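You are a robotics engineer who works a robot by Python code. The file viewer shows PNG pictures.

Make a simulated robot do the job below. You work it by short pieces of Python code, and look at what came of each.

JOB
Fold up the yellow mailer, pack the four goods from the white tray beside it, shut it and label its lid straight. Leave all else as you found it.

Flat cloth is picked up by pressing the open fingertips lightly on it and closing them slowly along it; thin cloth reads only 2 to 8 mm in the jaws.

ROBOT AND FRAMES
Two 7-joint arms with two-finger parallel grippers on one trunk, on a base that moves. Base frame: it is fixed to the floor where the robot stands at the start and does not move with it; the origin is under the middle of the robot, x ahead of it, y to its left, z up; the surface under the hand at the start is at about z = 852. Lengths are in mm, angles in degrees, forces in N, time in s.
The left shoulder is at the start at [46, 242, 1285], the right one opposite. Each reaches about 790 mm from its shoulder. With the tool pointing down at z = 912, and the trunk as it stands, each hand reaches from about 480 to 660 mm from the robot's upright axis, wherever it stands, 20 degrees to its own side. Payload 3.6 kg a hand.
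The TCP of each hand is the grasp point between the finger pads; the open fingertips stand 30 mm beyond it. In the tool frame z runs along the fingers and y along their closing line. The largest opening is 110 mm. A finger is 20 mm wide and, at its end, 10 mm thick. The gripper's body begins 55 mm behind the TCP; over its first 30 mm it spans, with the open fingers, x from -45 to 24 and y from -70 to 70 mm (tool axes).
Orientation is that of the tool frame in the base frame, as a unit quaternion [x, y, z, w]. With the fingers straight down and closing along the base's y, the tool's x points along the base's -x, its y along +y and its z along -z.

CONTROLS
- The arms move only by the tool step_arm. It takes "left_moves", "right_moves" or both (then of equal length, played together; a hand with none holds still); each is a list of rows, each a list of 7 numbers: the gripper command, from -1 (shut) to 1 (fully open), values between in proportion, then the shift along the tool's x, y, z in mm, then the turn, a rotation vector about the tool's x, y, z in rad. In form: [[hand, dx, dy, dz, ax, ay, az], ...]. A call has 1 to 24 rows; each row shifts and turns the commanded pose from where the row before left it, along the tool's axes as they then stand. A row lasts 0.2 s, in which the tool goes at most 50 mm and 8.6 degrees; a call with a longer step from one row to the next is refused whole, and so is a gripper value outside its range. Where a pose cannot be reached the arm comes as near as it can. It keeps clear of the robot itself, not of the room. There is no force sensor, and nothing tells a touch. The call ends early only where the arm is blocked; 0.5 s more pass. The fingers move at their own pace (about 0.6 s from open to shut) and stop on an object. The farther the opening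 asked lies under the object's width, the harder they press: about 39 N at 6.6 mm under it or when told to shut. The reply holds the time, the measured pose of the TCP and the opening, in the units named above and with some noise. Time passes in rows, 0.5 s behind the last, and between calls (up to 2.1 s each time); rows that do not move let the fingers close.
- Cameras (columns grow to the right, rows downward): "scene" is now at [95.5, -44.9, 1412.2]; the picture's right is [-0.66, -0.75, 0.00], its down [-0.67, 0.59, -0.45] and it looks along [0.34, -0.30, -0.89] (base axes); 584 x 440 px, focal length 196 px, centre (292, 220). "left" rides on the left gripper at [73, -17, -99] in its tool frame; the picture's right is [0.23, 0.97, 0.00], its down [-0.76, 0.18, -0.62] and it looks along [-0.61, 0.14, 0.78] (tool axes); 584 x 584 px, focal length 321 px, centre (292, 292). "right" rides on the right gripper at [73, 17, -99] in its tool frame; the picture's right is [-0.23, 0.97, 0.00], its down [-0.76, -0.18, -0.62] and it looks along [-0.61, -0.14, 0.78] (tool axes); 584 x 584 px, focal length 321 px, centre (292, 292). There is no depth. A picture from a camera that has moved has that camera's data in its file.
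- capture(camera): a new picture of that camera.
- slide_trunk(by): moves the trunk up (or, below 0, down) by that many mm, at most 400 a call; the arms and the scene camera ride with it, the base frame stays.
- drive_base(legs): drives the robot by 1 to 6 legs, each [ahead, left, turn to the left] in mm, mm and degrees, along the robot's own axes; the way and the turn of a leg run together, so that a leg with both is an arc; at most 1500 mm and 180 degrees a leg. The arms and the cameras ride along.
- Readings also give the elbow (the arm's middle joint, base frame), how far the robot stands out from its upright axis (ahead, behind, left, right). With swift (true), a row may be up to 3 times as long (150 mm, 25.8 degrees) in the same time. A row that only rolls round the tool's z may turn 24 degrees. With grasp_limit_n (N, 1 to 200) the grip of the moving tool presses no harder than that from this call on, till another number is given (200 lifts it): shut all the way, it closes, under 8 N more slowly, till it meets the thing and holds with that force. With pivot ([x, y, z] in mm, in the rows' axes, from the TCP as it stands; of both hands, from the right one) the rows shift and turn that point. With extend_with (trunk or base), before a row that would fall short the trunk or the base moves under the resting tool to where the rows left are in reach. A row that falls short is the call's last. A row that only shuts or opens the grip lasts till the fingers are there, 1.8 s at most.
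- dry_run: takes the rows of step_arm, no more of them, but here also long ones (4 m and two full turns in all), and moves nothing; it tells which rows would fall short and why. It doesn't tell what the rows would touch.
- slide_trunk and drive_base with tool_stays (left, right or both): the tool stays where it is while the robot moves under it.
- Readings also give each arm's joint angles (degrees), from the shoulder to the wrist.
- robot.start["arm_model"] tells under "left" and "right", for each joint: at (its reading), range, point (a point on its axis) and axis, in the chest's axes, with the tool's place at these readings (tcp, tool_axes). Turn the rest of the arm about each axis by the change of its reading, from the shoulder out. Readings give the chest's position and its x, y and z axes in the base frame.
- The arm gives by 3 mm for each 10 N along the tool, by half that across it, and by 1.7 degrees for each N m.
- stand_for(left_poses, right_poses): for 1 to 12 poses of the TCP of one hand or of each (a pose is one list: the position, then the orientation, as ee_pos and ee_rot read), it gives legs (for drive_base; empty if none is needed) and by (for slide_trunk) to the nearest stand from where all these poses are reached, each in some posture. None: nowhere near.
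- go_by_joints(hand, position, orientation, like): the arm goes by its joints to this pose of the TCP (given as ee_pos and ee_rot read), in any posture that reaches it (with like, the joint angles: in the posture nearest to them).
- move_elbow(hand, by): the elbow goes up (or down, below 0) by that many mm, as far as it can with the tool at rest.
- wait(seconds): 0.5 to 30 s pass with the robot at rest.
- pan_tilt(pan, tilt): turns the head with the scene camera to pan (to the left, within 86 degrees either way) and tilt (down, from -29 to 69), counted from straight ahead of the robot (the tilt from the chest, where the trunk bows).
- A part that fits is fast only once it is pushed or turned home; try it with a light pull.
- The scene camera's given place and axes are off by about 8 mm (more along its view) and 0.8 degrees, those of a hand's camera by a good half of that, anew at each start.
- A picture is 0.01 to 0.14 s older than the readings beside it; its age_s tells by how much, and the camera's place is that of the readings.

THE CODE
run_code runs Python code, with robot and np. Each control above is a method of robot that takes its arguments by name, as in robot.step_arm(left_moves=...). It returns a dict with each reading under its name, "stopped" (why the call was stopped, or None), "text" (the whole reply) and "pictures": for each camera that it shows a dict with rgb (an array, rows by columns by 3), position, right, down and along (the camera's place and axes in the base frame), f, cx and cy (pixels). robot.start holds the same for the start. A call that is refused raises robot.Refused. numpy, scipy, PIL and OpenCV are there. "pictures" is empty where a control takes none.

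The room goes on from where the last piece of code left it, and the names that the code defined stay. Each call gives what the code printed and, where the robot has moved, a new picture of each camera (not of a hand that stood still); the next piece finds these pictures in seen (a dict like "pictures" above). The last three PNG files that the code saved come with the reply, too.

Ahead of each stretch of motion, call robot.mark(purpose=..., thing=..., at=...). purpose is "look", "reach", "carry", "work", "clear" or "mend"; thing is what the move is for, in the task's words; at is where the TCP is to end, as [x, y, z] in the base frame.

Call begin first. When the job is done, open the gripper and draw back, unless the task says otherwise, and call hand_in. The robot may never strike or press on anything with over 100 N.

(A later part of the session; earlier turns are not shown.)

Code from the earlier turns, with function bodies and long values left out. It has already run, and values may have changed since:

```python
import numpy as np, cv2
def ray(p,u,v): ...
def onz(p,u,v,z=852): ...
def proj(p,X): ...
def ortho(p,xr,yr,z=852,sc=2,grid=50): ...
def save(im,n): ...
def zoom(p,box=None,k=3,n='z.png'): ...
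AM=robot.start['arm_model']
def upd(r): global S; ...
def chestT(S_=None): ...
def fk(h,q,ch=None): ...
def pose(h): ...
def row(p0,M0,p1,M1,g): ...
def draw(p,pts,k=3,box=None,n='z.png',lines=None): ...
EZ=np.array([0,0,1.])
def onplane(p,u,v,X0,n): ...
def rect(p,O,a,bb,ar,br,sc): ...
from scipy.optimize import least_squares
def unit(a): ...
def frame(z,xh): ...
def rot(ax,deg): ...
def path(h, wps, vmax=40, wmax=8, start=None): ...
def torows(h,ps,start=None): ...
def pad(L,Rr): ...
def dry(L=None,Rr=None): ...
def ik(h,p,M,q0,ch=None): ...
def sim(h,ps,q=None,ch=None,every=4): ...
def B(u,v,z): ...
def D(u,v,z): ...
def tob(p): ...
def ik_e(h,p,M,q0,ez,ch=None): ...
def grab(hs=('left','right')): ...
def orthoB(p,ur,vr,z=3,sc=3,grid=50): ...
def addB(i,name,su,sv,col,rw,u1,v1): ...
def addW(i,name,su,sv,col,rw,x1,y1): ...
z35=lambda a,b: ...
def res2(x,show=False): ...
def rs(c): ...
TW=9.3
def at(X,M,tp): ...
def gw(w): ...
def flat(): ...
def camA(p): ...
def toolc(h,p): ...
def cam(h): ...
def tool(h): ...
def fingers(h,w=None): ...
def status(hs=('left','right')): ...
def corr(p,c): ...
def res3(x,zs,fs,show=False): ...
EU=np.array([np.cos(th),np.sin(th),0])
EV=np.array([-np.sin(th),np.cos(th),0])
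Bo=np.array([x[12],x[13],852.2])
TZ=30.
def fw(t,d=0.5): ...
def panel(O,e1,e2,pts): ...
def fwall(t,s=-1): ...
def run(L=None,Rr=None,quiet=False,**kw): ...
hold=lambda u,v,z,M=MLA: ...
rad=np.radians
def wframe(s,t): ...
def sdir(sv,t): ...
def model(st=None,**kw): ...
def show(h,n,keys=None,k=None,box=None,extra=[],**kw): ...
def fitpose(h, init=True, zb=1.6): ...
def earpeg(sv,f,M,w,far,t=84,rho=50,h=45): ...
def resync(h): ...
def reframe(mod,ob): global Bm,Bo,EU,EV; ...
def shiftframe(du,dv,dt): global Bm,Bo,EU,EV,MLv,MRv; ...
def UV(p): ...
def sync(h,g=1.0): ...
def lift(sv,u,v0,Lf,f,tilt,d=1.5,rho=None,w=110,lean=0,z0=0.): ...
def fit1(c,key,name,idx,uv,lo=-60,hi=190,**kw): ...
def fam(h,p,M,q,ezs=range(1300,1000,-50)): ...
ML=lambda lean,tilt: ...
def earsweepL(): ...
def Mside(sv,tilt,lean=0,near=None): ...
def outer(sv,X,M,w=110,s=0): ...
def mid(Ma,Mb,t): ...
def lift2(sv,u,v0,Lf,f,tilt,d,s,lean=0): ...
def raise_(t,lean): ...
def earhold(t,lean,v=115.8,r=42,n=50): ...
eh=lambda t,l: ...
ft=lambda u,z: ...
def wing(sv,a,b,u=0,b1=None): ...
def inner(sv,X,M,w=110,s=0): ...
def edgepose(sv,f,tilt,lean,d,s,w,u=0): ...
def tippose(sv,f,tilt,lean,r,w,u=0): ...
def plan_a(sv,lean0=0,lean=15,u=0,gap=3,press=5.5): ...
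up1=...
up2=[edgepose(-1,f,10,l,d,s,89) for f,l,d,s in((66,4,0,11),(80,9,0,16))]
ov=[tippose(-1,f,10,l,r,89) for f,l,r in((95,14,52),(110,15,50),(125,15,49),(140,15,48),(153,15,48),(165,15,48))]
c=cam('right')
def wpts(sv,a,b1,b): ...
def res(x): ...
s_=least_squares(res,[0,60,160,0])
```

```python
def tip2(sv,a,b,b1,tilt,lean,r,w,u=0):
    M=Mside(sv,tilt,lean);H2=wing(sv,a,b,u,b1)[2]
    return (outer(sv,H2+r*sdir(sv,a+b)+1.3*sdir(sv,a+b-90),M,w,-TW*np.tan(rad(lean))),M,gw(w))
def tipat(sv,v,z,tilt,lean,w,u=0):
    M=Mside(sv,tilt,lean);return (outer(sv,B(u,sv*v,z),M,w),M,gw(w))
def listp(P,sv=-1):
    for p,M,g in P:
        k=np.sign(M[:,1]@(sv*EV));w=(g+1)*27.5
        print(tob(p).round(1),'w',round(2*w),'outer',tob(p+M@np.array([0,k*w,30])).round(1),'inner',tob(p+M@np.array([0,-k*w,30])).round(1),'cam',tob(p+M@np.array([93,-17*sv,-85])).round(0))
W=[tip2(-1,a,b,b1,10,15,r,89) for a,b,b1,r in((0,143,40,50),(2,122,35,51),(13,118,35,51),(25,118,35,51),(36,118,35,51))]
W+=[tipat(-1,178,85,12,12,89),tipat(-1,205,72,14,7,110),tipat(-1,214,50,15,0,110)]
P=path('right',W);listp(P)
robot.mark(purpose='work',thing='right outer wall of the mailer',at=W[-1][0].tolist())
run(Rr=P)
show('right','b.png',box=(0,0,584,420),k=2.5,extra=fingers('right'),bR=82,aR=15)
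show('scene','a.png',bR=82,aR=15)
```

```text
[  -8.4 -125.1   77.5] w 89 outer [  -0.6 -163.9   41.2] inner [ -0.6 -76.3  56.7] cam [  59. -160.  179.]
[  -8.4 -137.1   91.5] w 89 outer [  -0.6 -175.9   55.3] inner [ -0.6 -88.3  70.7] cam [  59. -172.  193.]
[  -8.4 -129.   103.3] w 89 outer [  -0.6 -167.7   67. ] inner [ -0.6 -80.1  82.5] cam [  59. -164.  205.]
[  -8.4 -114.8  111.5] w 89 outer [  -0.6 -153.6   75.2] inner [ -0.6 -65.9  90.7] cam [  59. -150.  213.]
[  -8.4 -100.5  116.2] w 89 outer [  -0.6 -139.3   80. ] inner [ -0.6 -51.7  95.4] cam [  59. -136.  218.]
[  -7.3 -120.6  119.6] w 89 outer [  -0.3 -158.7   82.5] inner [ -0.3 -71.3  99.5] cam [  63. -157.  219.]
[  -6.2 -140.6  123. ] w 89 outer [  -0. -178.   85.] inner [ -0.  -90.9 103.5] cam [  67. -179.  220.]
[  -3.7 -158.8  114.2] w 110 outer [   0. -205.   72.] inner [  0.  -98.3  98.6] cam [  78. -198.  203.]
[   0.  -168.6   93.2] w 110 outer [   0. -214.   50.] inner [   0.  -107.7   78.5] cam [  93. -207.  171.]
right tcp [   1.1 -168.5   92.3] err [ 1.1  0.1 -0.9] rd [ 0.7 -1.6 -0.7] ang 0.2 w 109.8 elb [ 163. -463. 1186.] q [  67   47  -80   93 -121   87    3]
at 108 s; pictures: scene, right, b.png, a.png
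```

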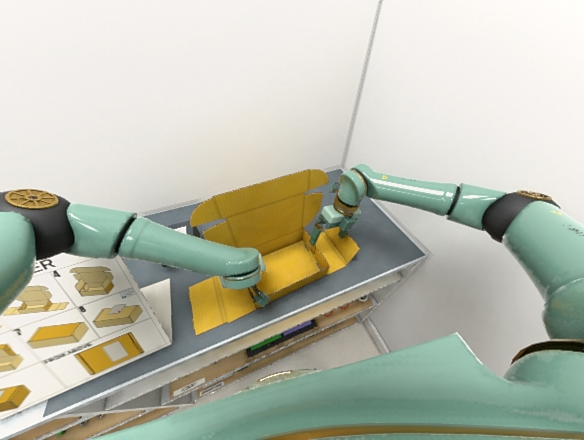

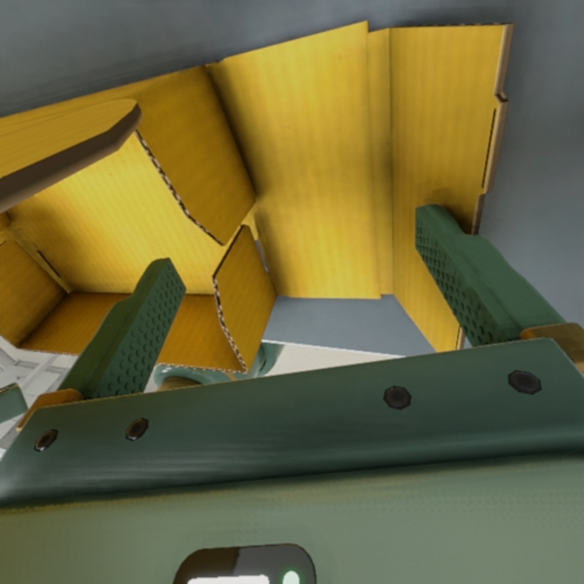

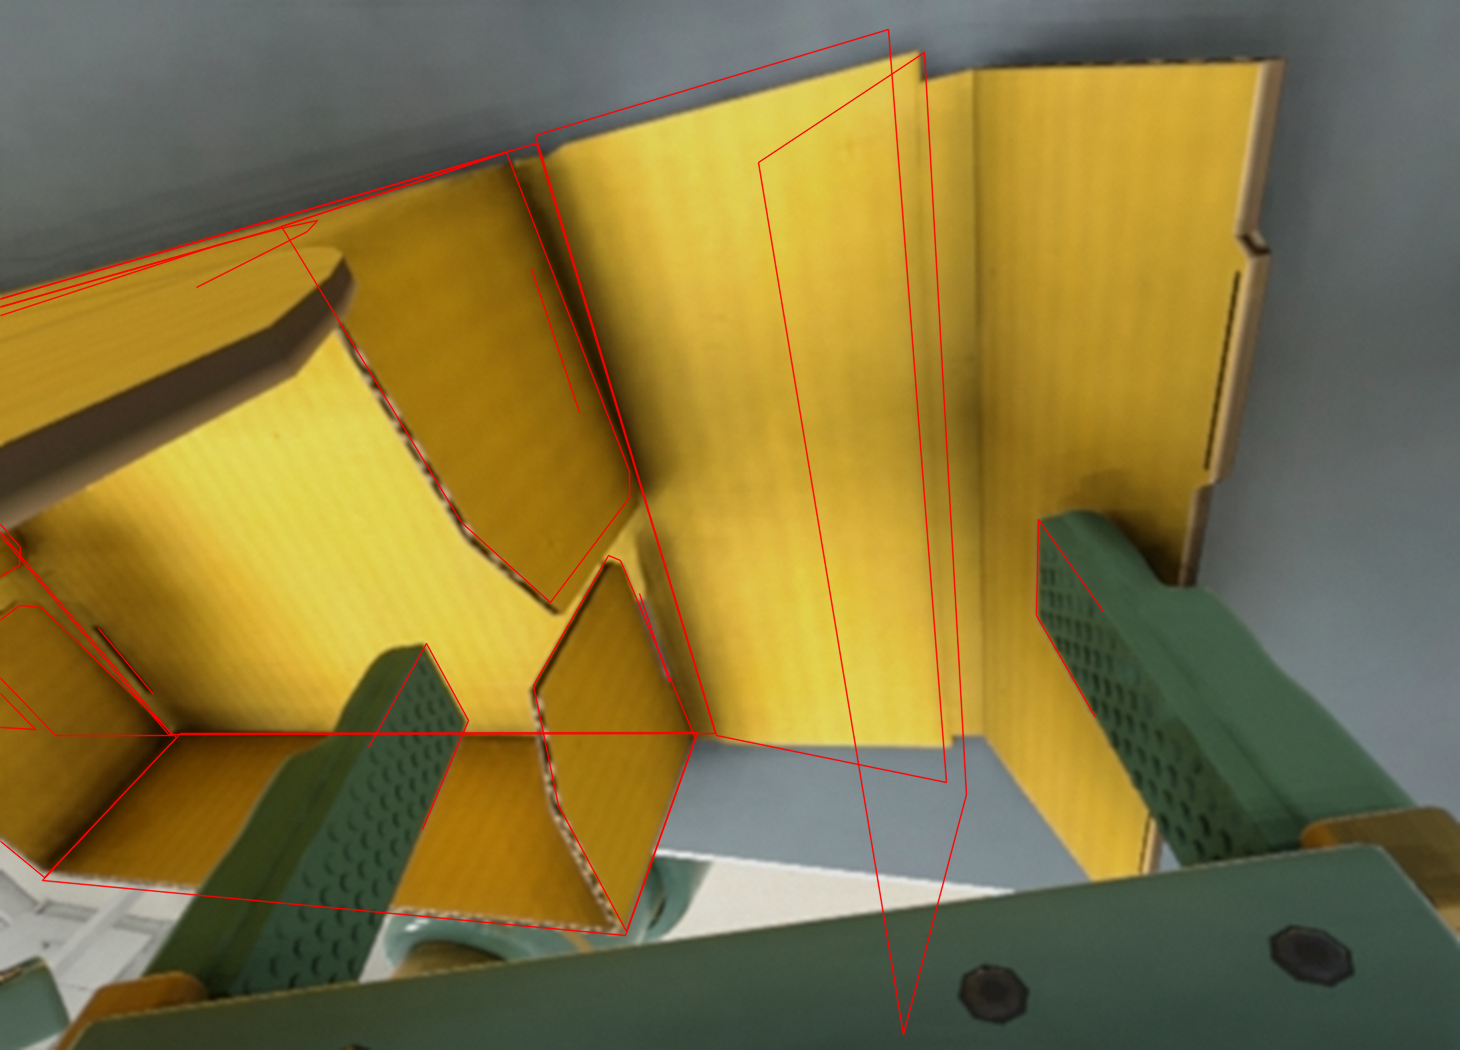

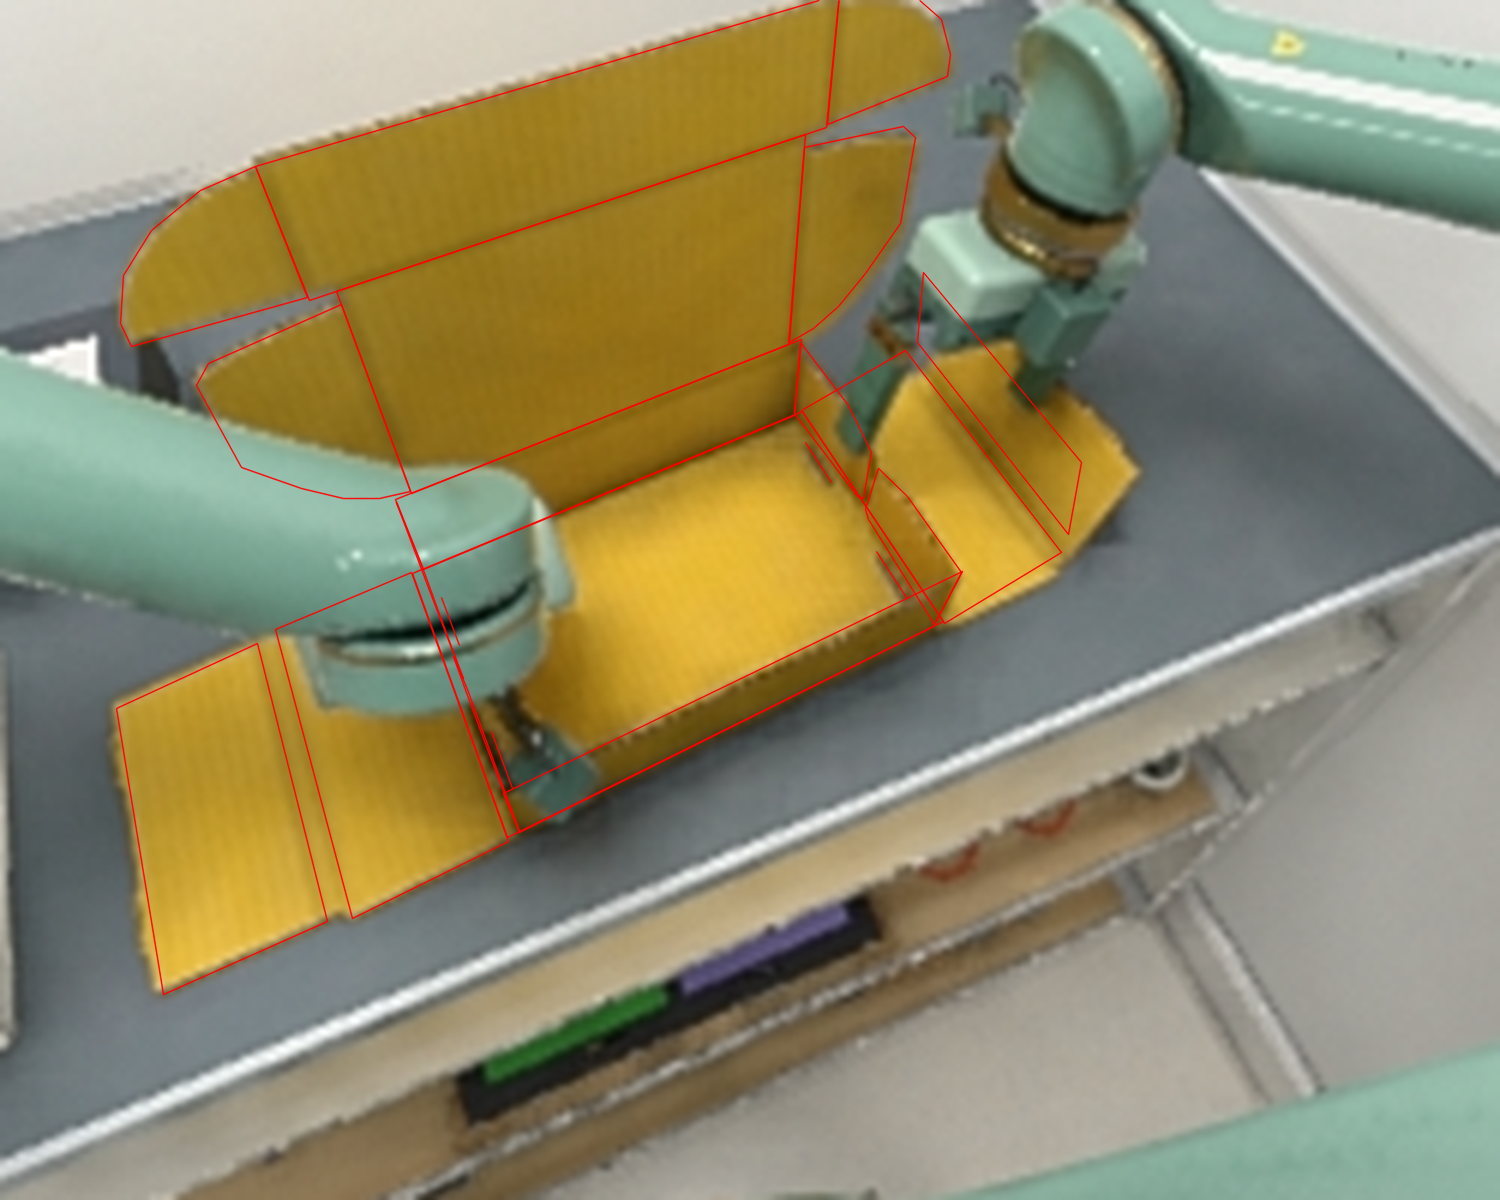

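```python
c=cam('right');cs=cam('scene')
def res(x):
    a,b1,b,du,dv,th=x;H0,H1,H2,E=wpts(-1,a,b1,b);ni=sdir(-1,a+b+90)*1.3
    T=lambda p:B(du,dv,0)+rot(EZ,th)@(p-Bo)
    pts=[H1+EU*77.7+EZ*1.3,H2+EU*73.5+sdir(-1,a+(b1+b)/2+90)*1.5,E+EU*70.5+ni,H1-EU*77.7+EZ*1.3,H2-EU*73.5+sdir(-1,a+(b1+b)/2+90)*1.5,B(-75,-114,2.7),B(75,-116.6,2.7)]
    r=(np.array([proj(c,T(p)) for p in pts])-np.array([(921,51),(974,70),(1259,62),(951,747),(983,735),(692,737),(508,160)])/2.5).ravel()
    r2=(proj(cs,T(E-EU*70.5))-(np.array([1139,470])/6+170))
    return np.r_[r,r2*2]
s_=least_squares(res,[0,20,60,0,0,0]);print(s_.x.round(1),s_.fun.round(1))
a,b1,b=s_.x[:3];print([tob(p).round(1) for p in wpts(-1,a,b1,b)]);status()
zoom(c,(340,0,584,380),4,'z.png')
```

```text
[-0.6  7.  65.6  0.6  1.4 -1.1] [-1.1 -1.2  0.4 -1.4 -0.1 -0.6 -0.8 -0.4 -0.4  1.1 -3.3 -0.3  4.5  3.5 -0.8  0.9]
[array([  -0. , -121.3,    1.3]), array([   0. , -195. ,    0.5]), array([   0. , -204.9,    1.6]), array([  -0. , -234.6,   65.2])]
left tcp [ 22.3 115.6  45.8] err [0.2 0.6 4.9] rd [-0.6  0.8  4.4] ang 1.1 w 2.0 elb [ 398.  231. 1234.] q [  88   10 -126  105 -157   84  -77]
right tcp [   1.1 -168.5   92.3] err [ 1.1  0.1 -0.9] rd [ 0.7 -1.6 -0.7] ang 0.2 w 109.8 elb [ 163. -463. 1186.] q [  67   47  -80   93 -121   87    3]
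at 108 s; pictures: z.png
```

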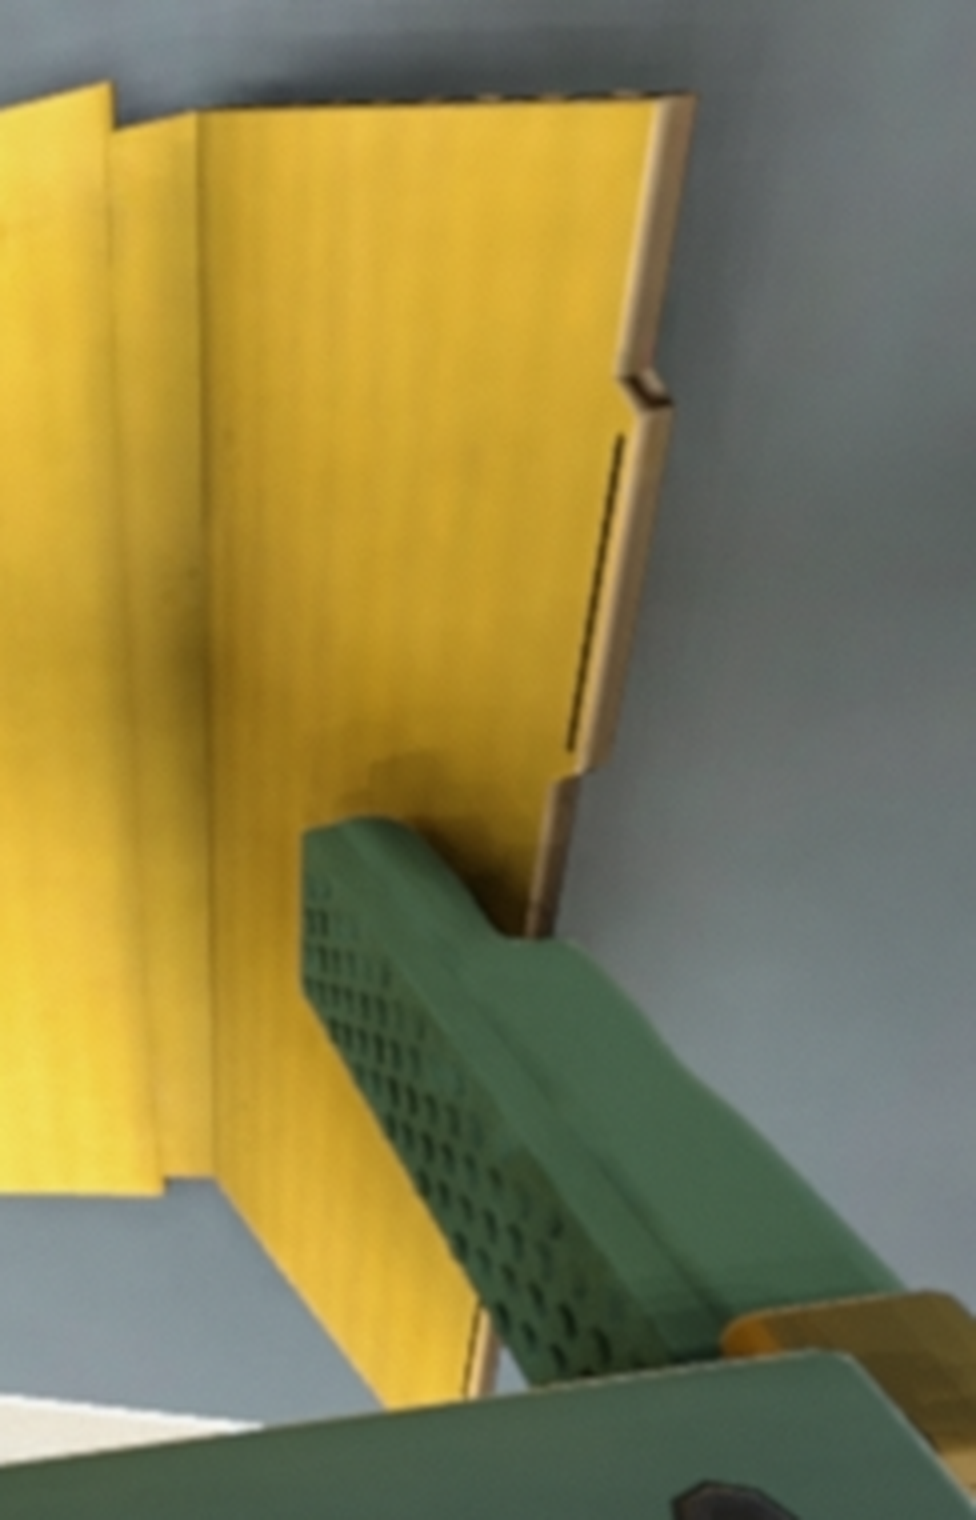

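```python
RB=4.0
def backat(sv,C,tilt,lean,w):
    # centre of the rounded back corner of the inner fingertip at C
    M=Mside(sv,tilt,lean);k=-np.sign(M[:,1]@(sv*EV))
    return (at(C,M,(0,k*(w/2+10-RB),TZ-RB)),M,gw(w))
def rollpose(sv,a,b,b1,r,tilt,lean,w,u=0):
    H2=wing(sv,a,b,u,b1)[2];n=sdir(sv,a+b-90)
    return backat(sv,H2+r*sdir(sv,a+b)+(1.3+RB)*n+EZ*TW*np.sin(rad(lean))*max(0,n[2]),tilt,lean,w)
shiftframe(0,0.5,-0.6)
W0=[(B(-3,-186,122),Mside(-1,13,3),gw(60)),(B(-6,-232,124),Mside(-1,10,9),gw(60)),backat(-1,B(0,-246,84),8,14,60),backat(-1,B(0,-252,56),8,15,60),backat(-1,B(0,-248,28),8,15,60)]
W1=[backat(-1,B(0,-226,27),8,15,60)]+[rollpose(-1,a,b,b1,20,t,15,60) for a,b,b1,t in((0,98,18,8),(6,103,20,8),(16,104,20,9),(28,104,20,11),(40,104,20,13))]
W2=[rollpose(-1,a,b,b1,r,t,15,60) for a,b,b1,r,t in((53,104,20,21,15),(66,104,20,22,17),(78,104,20,23,19),(89,104,20,25,20))]
P=path('right',W0+W1+W2,vmax=48);listp(P);q=sim('right',P,every=3)
```

```text
[  -3. -186.  122.] w 60 outer [  -1.4 -208.5   86.1] inner [  -1.4 -150.    99.6] cam [  85. -223.  206.]
[  -6. -232.  124.] w 60 outer [  -1.3 -256.4   89.6] inner [  -1.3 -197.3  100. ] cam [  73. -266.  218.]
[  -6.1 -258.6  114. ] w 60 outer [  -0.2 -283.6   80.3] inner [  -0.2 -224.3   89.6] cam [  68. -291.  212.]
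[  -6.3 -285.2  104. ] w 60 outer [   1.  -310.8   71. ] inner [   1.  -251.4   79.3] cam [  63. -317.  206.]
[  -6.7 -291.1   75.9] w 60 outer [   1.  -316.8   43. ] inner [   1.  -257.4   51.3] cam [  61. -323.  179.]
[  -6.7 -287.1   47.9] w 60 outer [   1.  -312.8   15. ] inner [   1.  -253.4   23.3] cam [  61. -319.  151.]
[  -6.7 -265.1   46.9] w 60 outer [   1.  -290.8   14. ] inner [   1.  -231.4   22.3] cam [  61. -297.  150.]
[  -6.7 -246.1   45.1] w 60 outer [   1.  -271.8   12.3] inner [   1.  -212.4   20.6] cam [  61. -278.  148.]
[  -6.7 -241.2   54.7] w 60 outer [   1.  -266.9   21.8] inner [   1.  -207.5   30.1] cam [  61. -273.  157.]
[  -6.7 -234.3   67.8] w 60 outer [   1.  -259.4   34.5] inner [   1.  -200.1   43.9] cam [  61. -268.  170.]
[  -6.7 -223.8   81.1] w 60 outer [   1.  -247.7   47. ] inner [   1.  -188.8   58.4] cam [  61. -261.  182.]
[  -6.7 -210.4   91.7] w 60 outer [   1.  -233.1   56.7] inner [   1.  -174.7   70.2] cam [  61. -251.  191.]
[  -6.7 -192.6  100. ] w 60 outer [   1.  -214.1   64.2] inner [   1.  -156.1   79.7] cam [  61. -236.  198.]
[  -6.7 -173.   103.5] w 60 outer [   1.  -193.2   67. ] inner [   1.  -135.8   84.6] cam [  61. -220.  200.]
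[  -6.7 -154.3  102.2] w 60 outer [   1.  -173.2   65.1] inner [   1.  -116.5   84.6] cam [  61. -205.  197.]
[  -6.7 -136.2   97.6] w 60 outer [   1.  -154.5   60.1] inner [  1.  -98.1  80.6] cam [  61. -188.  192.]
right 2 [  65.   61.  -77.   99. -124.   78.    2.] e 0.0 elbow [  82. -505. 1207.] wrist [ 350. -413. 1150.]
right 5 [  57.   60.  -77.   91. -123.   64.    1.] e 0.0 elbow [  74. -499. 1182.] wrist [ 338. -438. 1082.]
right 8 [  58.   58.  -78.   98. -130.   67.   10.] e 0.2 elbow [  83. -495. 1179.] wrist [ 338. -392. 1089.]
right 11 [  60.   58.  -76.  103. -126.   70.   12.] e 0.0 elbow [  83. -498. 1187.] wrist [ 338. -377. 1123.]
right 14 [  59.   55.  -74.  107. -126.   70.   18.] e 0.0 elbow [  96. -489. 1177.] wrist [ 338. -339. 1128.]
right 15 [  58.   53.  -74.  108. -127.   69.   21.] e 0.0 elbow [ 102. -484. 1170.] wrist [ 338. -324. 1122.]
at 108 s; pictures: none, as the robot has not moved
```

```python
robot.mark(purpose='mend',thing='right side wall of the mailer',at=W0[-1][0].tolist())
run(Rr=path('right',W0,vmax=48))
c=cam('right')
show('right','b.png',box=(0,0,584,420),k=2.5,extra=fingers('right'),bR=72,aR=0)
show('scene','a.png',bR=72,aR=0)
```

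```text
right tcp [  -6.5 -287.2   46.3] err [ 0.3 -0.  -1.6] rd [ 1.2 -0.6 -0.9] ang 0.5 w 60.0 elb [ 101. -493. 1182.] q [  57   59  -76   90 -124   65    0]
at 110 s; pictures: scene, right, b.png, a.png
```

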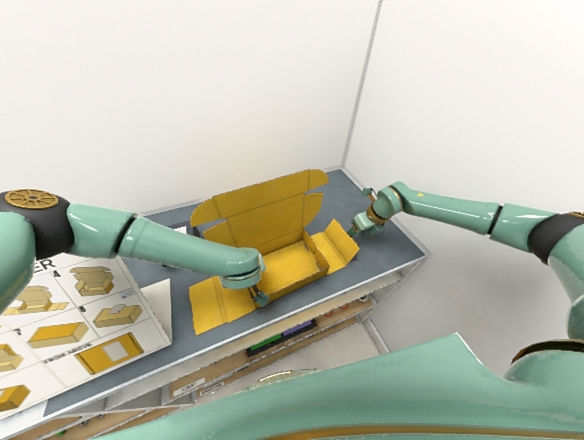

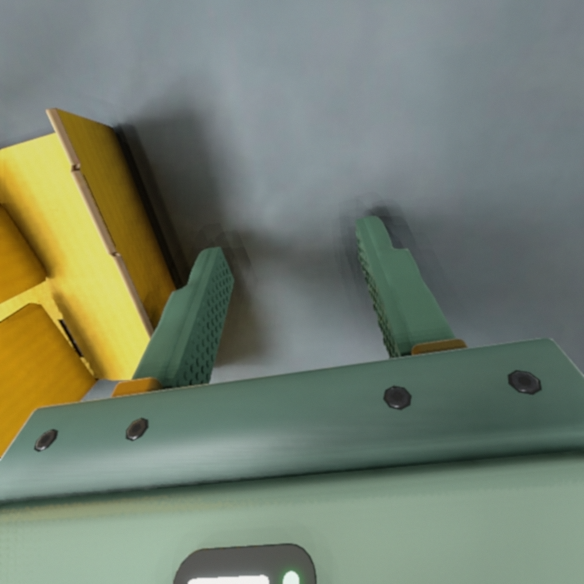

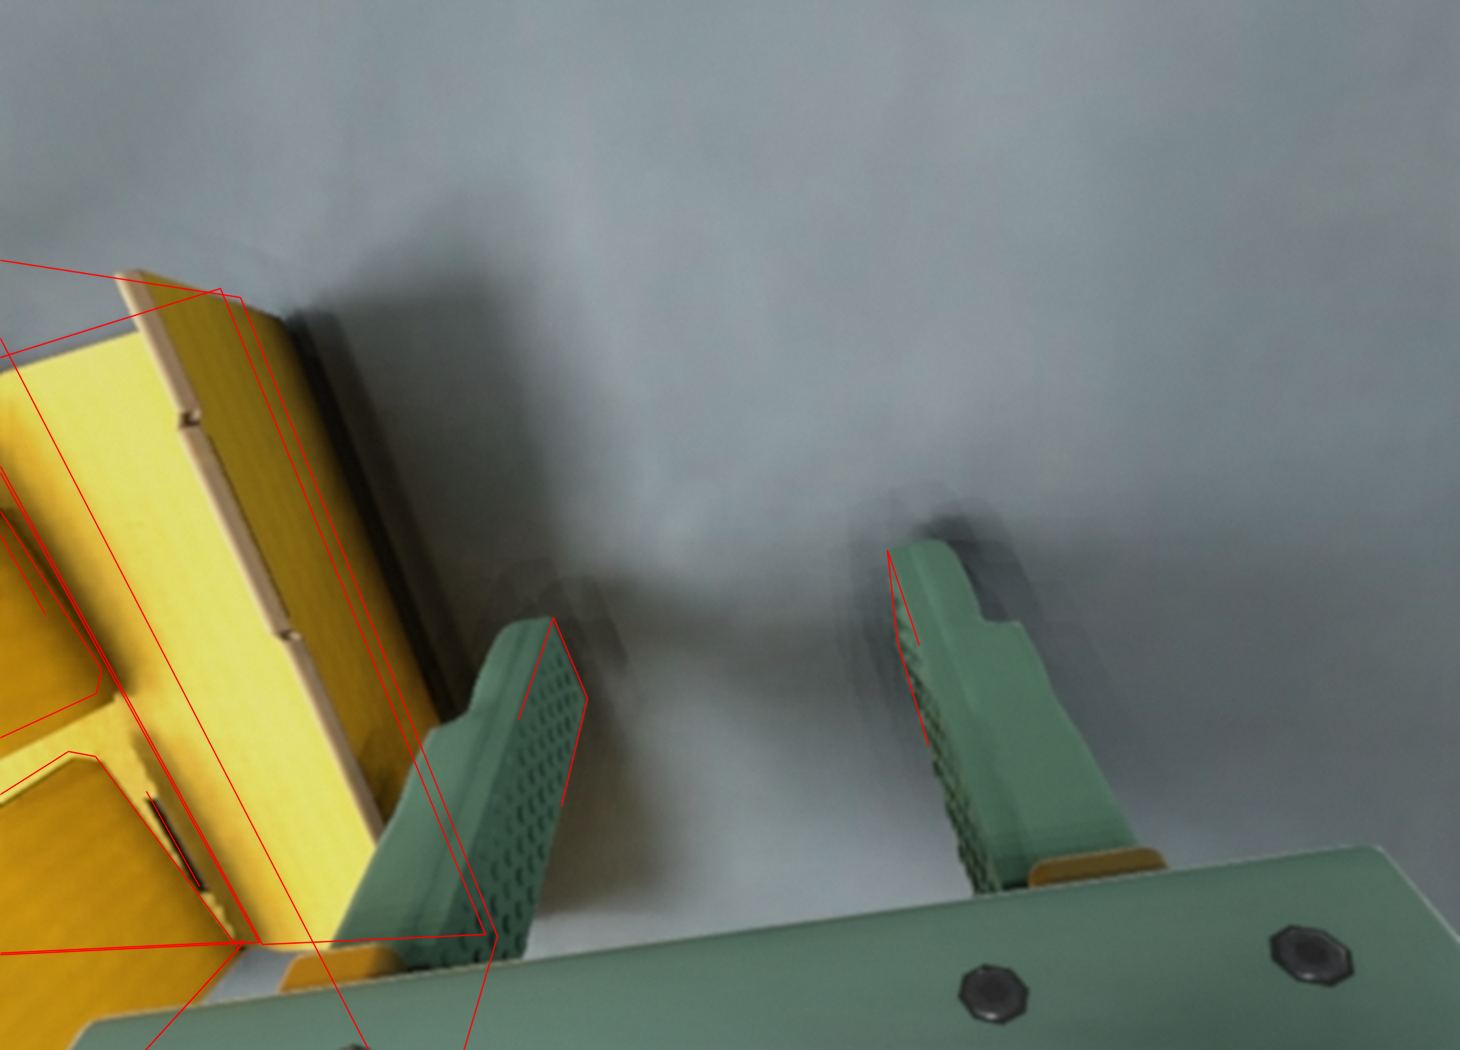

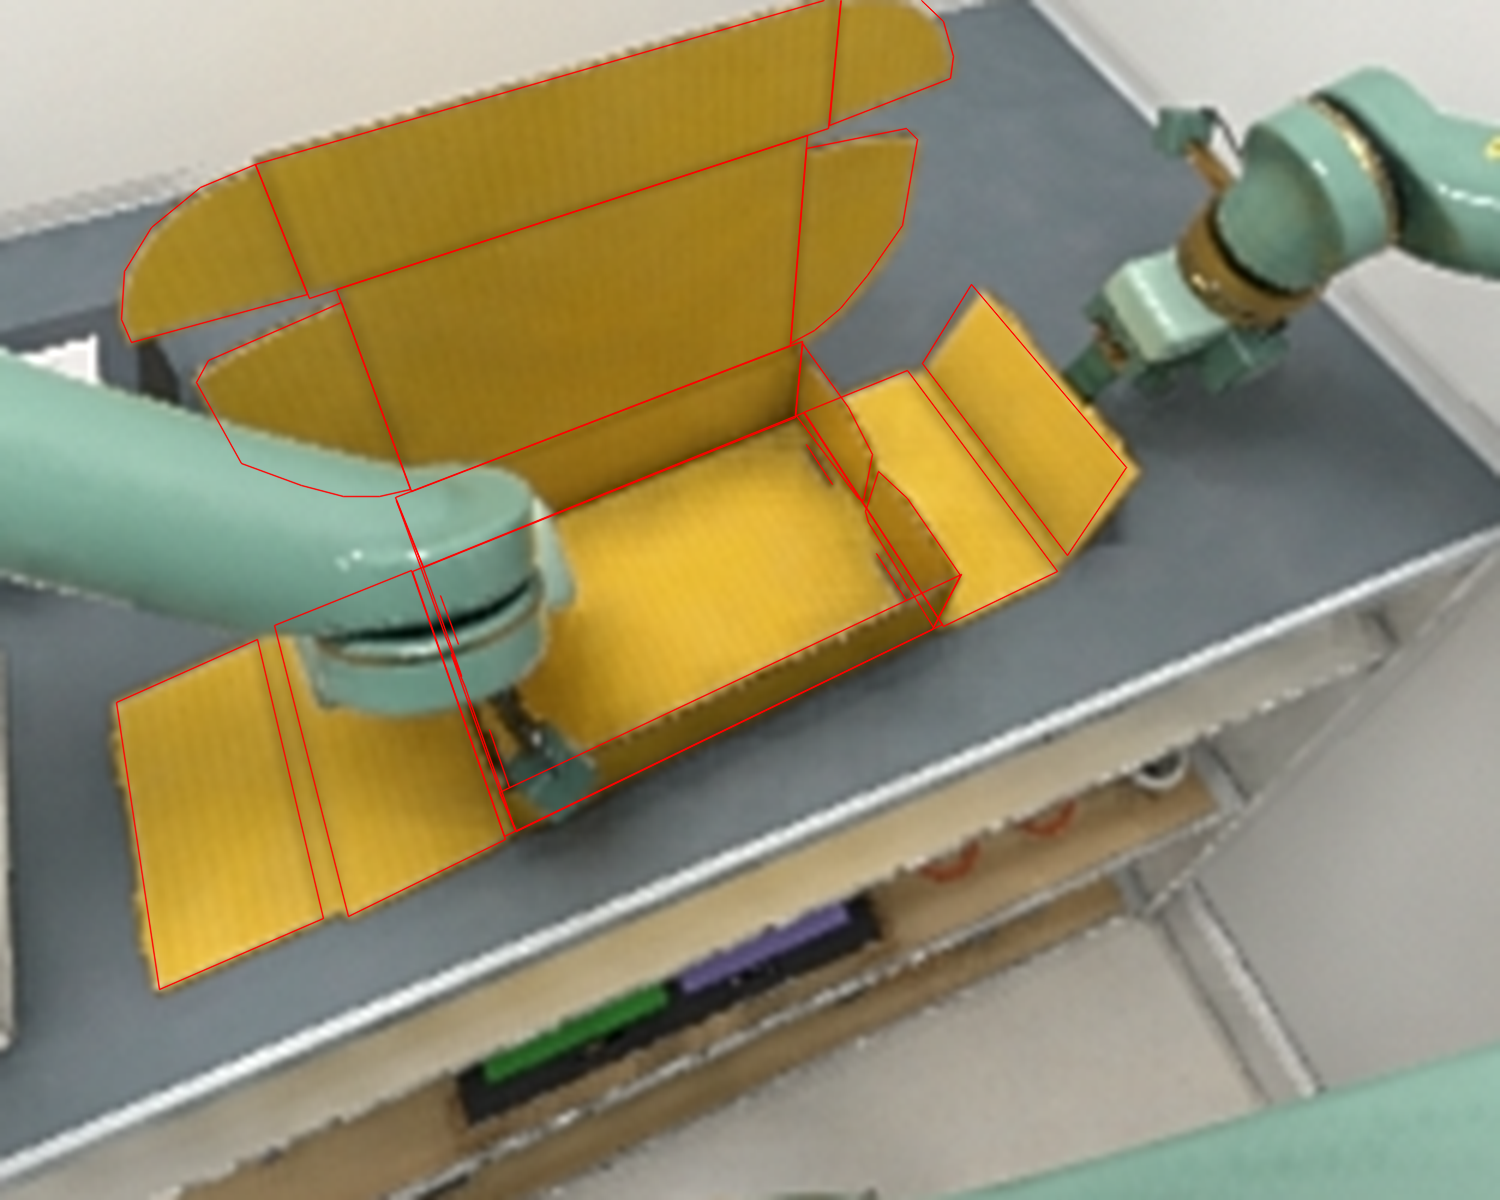

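```python
W1=[backat(-1,B(0,-226,27),8,15,60)]+[rollpose(-1,a,b,b1,20,t,15,60) for a,b,b1,t in((0,102,20,8),(6,106,22,8),(16,106,22,9),(28,106,22,11),(40,106,22,13))]
robot.mark(purpose='work',thing='right side wall of the mailer',at=W2[-1][0].tolist())
run(Rr=path('right',W1))
show('right','b.png',box=(0,0,584,420),k=2.5,extra=fingers('right'),bR=106,aR=40)
show('scene','a.png',bR=106,aR=40)
```

```text
right tcp [  -5.1 -207.9   90.8] err [ 1.7  1.6 -0.6] rd [ 0.6  1.  -0.2] ang 0.3 w 59.7 elb [ 110. -492. 1186.] q [  61   58  -77  103 -126   70   12]
at 111 s; pictures: scene, right, b.png, a.png
```

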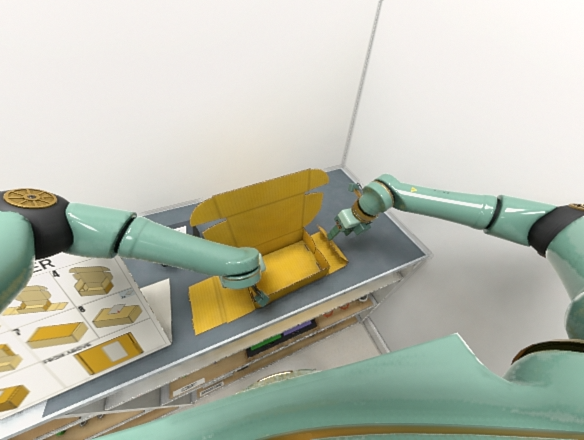

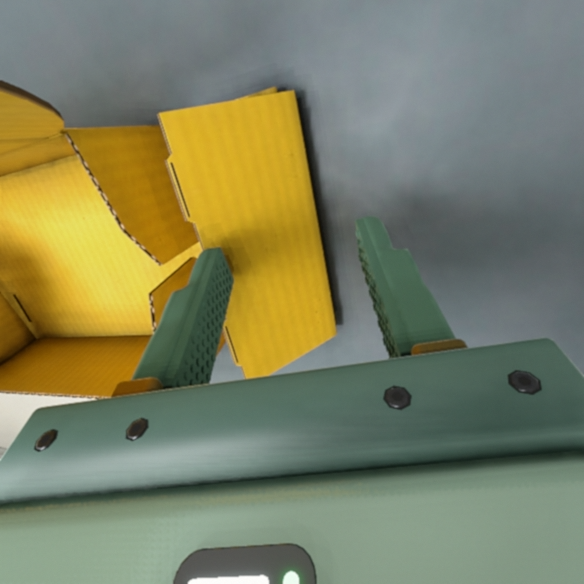

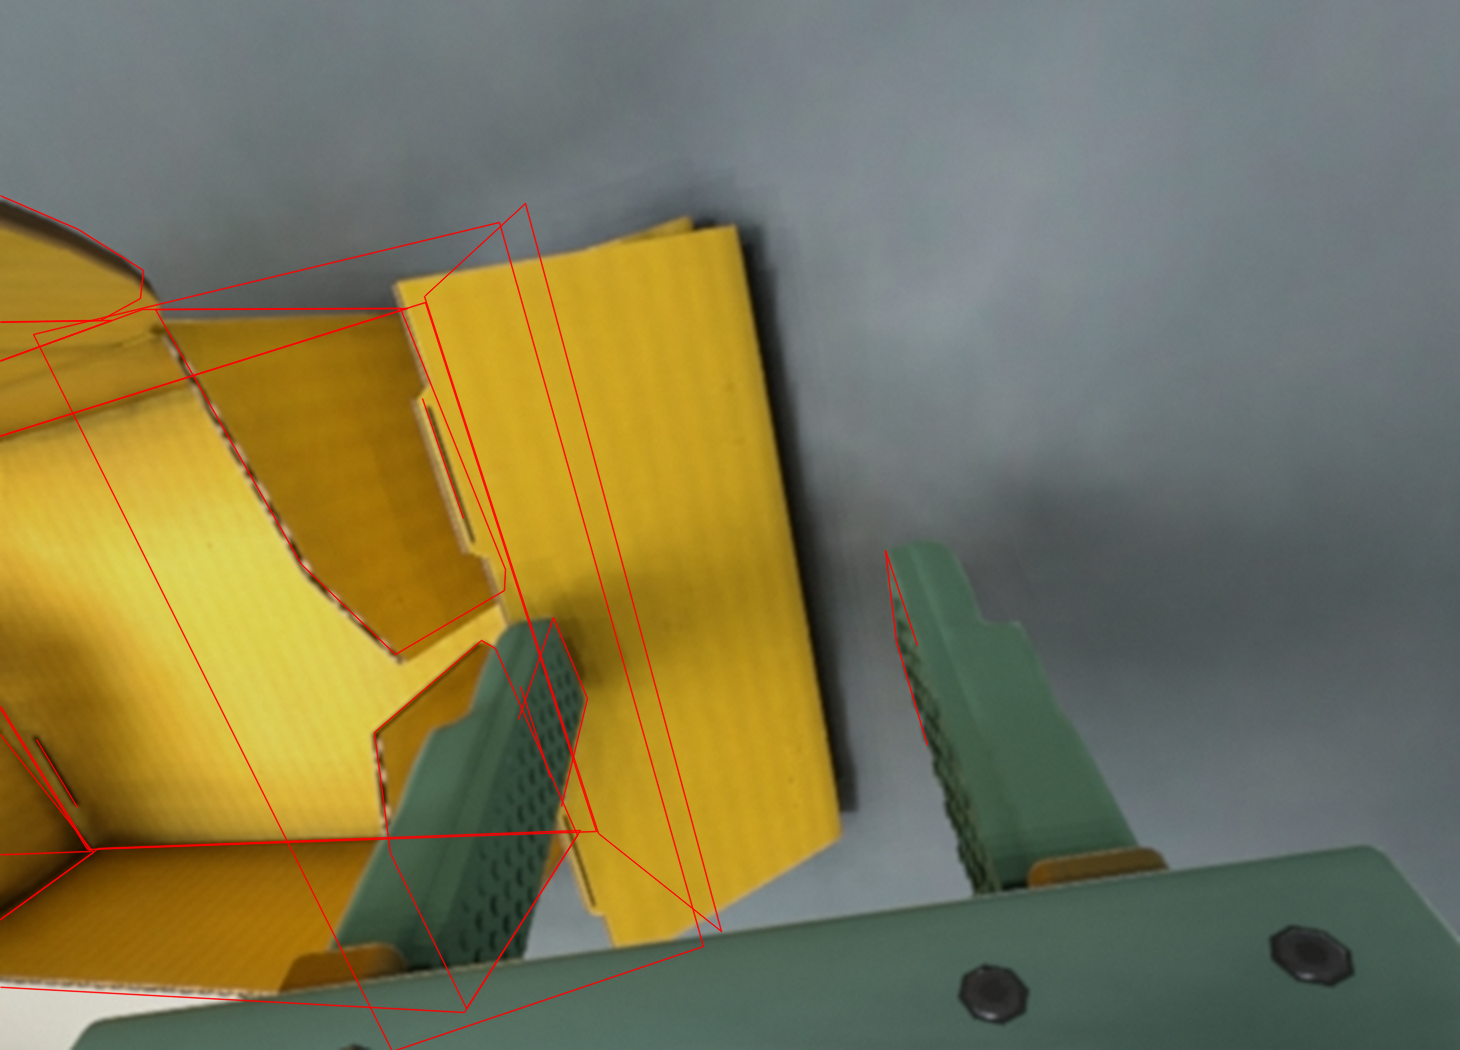

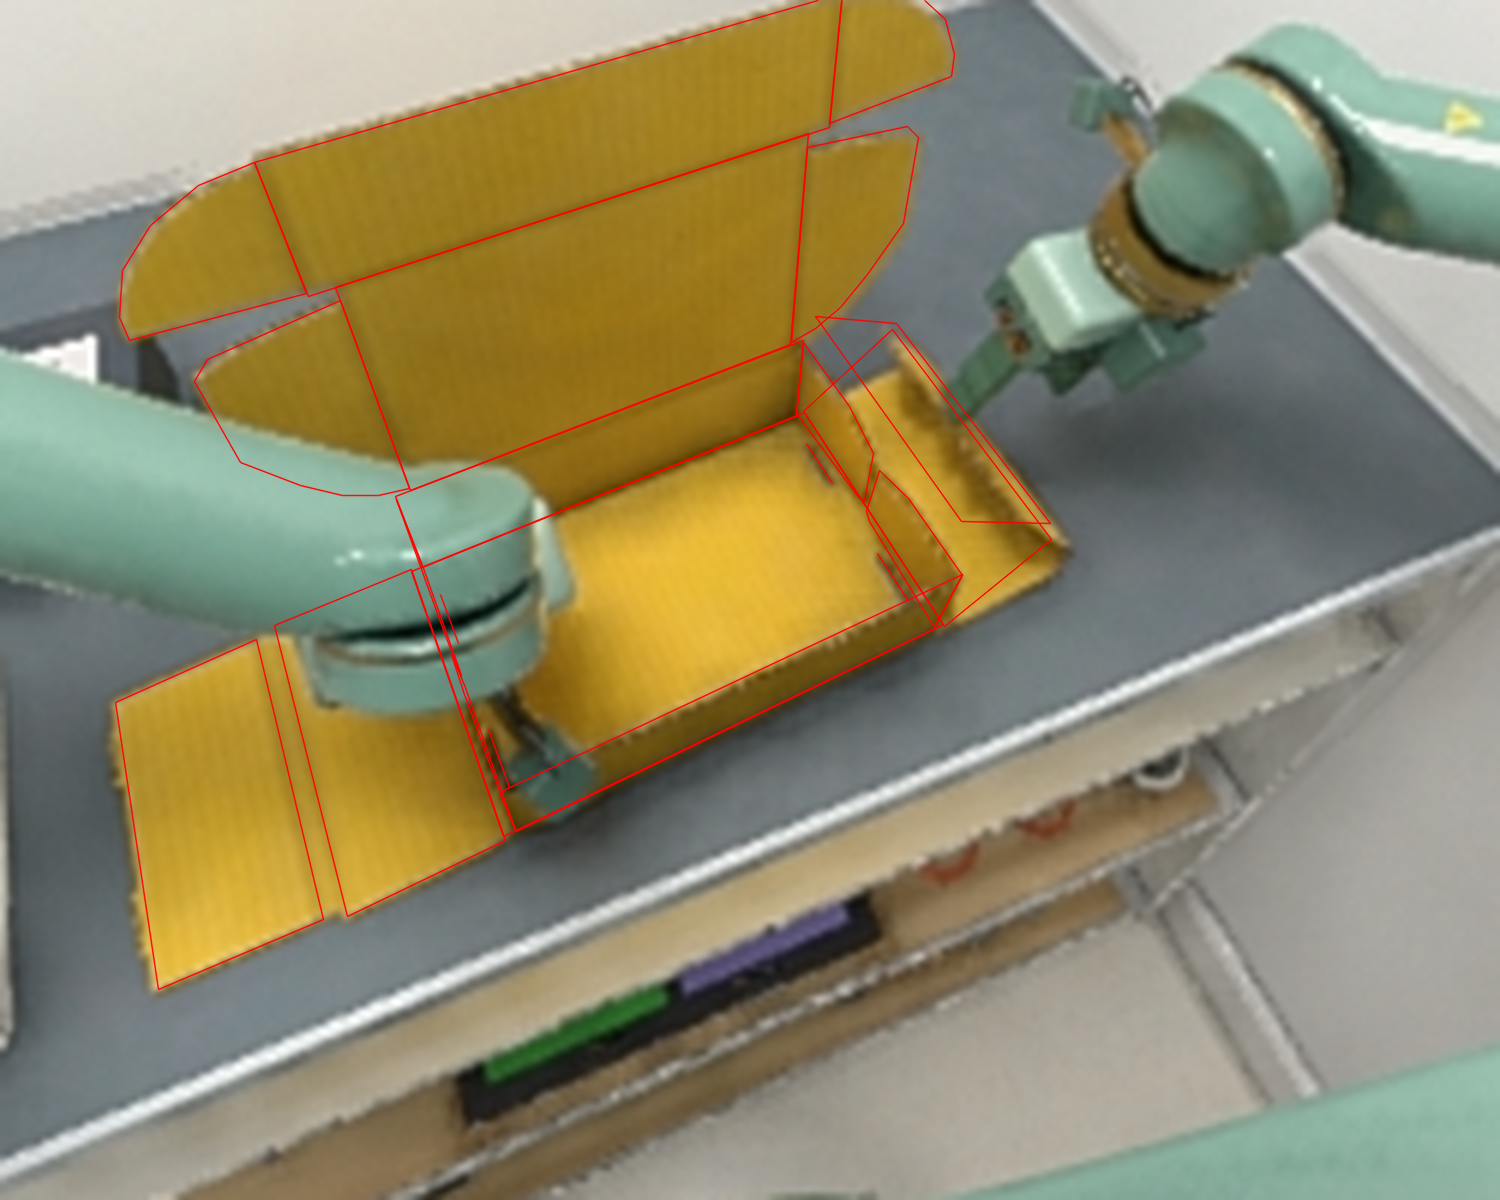

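```python
def holdin(sv,a,b,b1,r,lean,g,u=0):
    M=Mside(sv,90-(a+b),lean);H2=wing(sv,a,b,u,b1)[2]
    return (at(H2+r*sdir(sv,a+b),M,(0,0,TZ)),M,g)
A0=[tipat(-1,236,58,20,15,60),tipat(-1,243,58,27,15,60),tipat(-1,246,56,27,15,60)]
A1=[holdin(-1,0.5,66,8,50,15,gw(50)),holdin(-1,0.5,66,8,26,15,gw(30))]
A2=[holdin(-1,0.5,66,8,26,15,-1)]*2
A3=[holdin(-1,a,b,8,26,15,-1) for a,b in((8,66),(16,66),(24,65),(33,64),(42,63),(51,62),(60,60))]
P=path('right',A0+A1+A2+A3);listp(P);q=sim('right',P,every=2)
print(AM['right']['range'])
```

```text
[  -7.8 -217.7   95.5] w 60 outer [   0. -236.   58.] inner [  -0.  -179.6   78.5] cam [  60. -270.  189.]
[  -7.8 -229.4   97.4] w 60 outer [   0. -243.   58.] inner [   0.  -189.5   85.2] cam [  60. -293.  184.]
[  -7.8 -232.4   95.4] w 60 outer [   0. -246.   56.] inner [   0.  -192.5   83.2] cam [  60. -296.  182.]
[  -7.8 -236.4   75.8] w 50 outer [   0.  -247.8   39.3] inner [   0.  -201.9   59.2] cam [  60. -294.  166.]
[  -7.8 -226.8   53.8] w 30 outer [   0.  -229.    21.3] inner [   0.  -201.5   33.2] cam [  60. -285.  144.]
[  -7.8 -226.8   53.8] w 0 outer [   0.  -215.3   27.3] inner [   0.  -215.3   27.3] cam [  60. -285.  144.]
[  -7.8 -226.8   53.8] w 0 outer [   0.  -215.3   27.3] inner [   0.  -215.3   27.3] cam [  60. -285.  144.]
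[  -7.8 -219.    67.2] w 0 outer [  -0.  -211.1   39.3] inner [  -0.  -211.1   39.3] cam [  60. -265.  165.]
[  -7.8 -208.9   80.1] w 0 outer [   0.  -204.9   51.4] inner [   0.  -204.9   51.4] cam [  60. -241.  183.]
[  -7.8 -198.1   91.5] w 0 outer [  -0.  -197.6   62.6] inner [  -0.  -197.6   62.6] cam [  60. -217.  197.]
[  -7.8 -184.   102.6] w 0 outer [   0.  -187.5   73.8] inner [   0.  -187.5   73.8] cam [  60. -188.  210.]
[  -7.8 -168.3  111.4] w 0 outer [  -0.  -175.8   83.4] inner [  -0.  -175.8   83.4] cam [  60. -157.  218.]
[  -7.8 -151.3  117.8] w 0 outer [   0.  -162.7   91.1] inner [   0.  -162.7   91.1] cam [  60. -126.  222.]
[  -7.8 -134.4  122. ] w 0 outer [  -0.  -148.9   96.9] inner [  -0.  -148.9   96.9] cam [ 60. -96. 222.]
right 1 [  56.   62.  -71.   95. -103.   64.   -4.] e 0.1 elbow [  65. -504. 1188.] wrist [ 337. -438. 1113.]
right 3 [  56.   61.  -73.   94. -106.   63.   -3.] e 0.0 elbow [  69. -501. 1182.] wrist [ 337. -435. 1096.]
right 5 [  54.   58.  -74.   92. -107.   60.   -2.] e 0.0 elbow [  74. -496. 1171.] wrist [ 337. -425. 1074.]
right 7 [  58.   59.  -77.   99. -120.   64.    9.] e 0.1 elbow [  80. -498. 1181.] wrist [ 337. -395. 1096.]
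right 9 [  66.   55.  -85.  109. -143.   79.   22.] e 0.1 elbow [ 109. -491. 1194.] wrist [ 337. -326. 1127.]
right 11 [  75.   46.  -95.  113. -162.  101.   27.] e 0.0 elbow [ 161. -466. 1206.] wrist [ 337. -246. 1141.]
right 13 [  91.   29. -116.  112. -163.  111.   38.] e 0.1 elbow [ 234. -409. 1256.] wrist [ 337. -168. 1133.]
[[-66.0, 170.0], [-23.0, 147.0], [-147.0, 147.0], [2.0, 144.0], [-164.0, 164.0], [-164.0, 164.0], [-172.0, 172.0]]
at 111 s; pictures: none, as the robot has not moved
```

```python
robot.mark(purpose='mend',thing='right inner wall of the mailer',at=A1[-1][0].tolist())
run(Rr=path('right',A0))
show('right','b.png',box=(0,0,584,420),k=2.5,extra=fingers('right'),bR=66,aR=0)
```

```text
right tcp [  -6.7 -232.9   94.8] err [ 1.1 -0.5 -0.7] rd [ 1.4 -0.4 -1.1] ang 0.3 w 59.9 elb [  90. -499. 1186.] q [  56   62  -71   94 -102   64   -6]
at 113 s; pictures: scene, right, b.png
```

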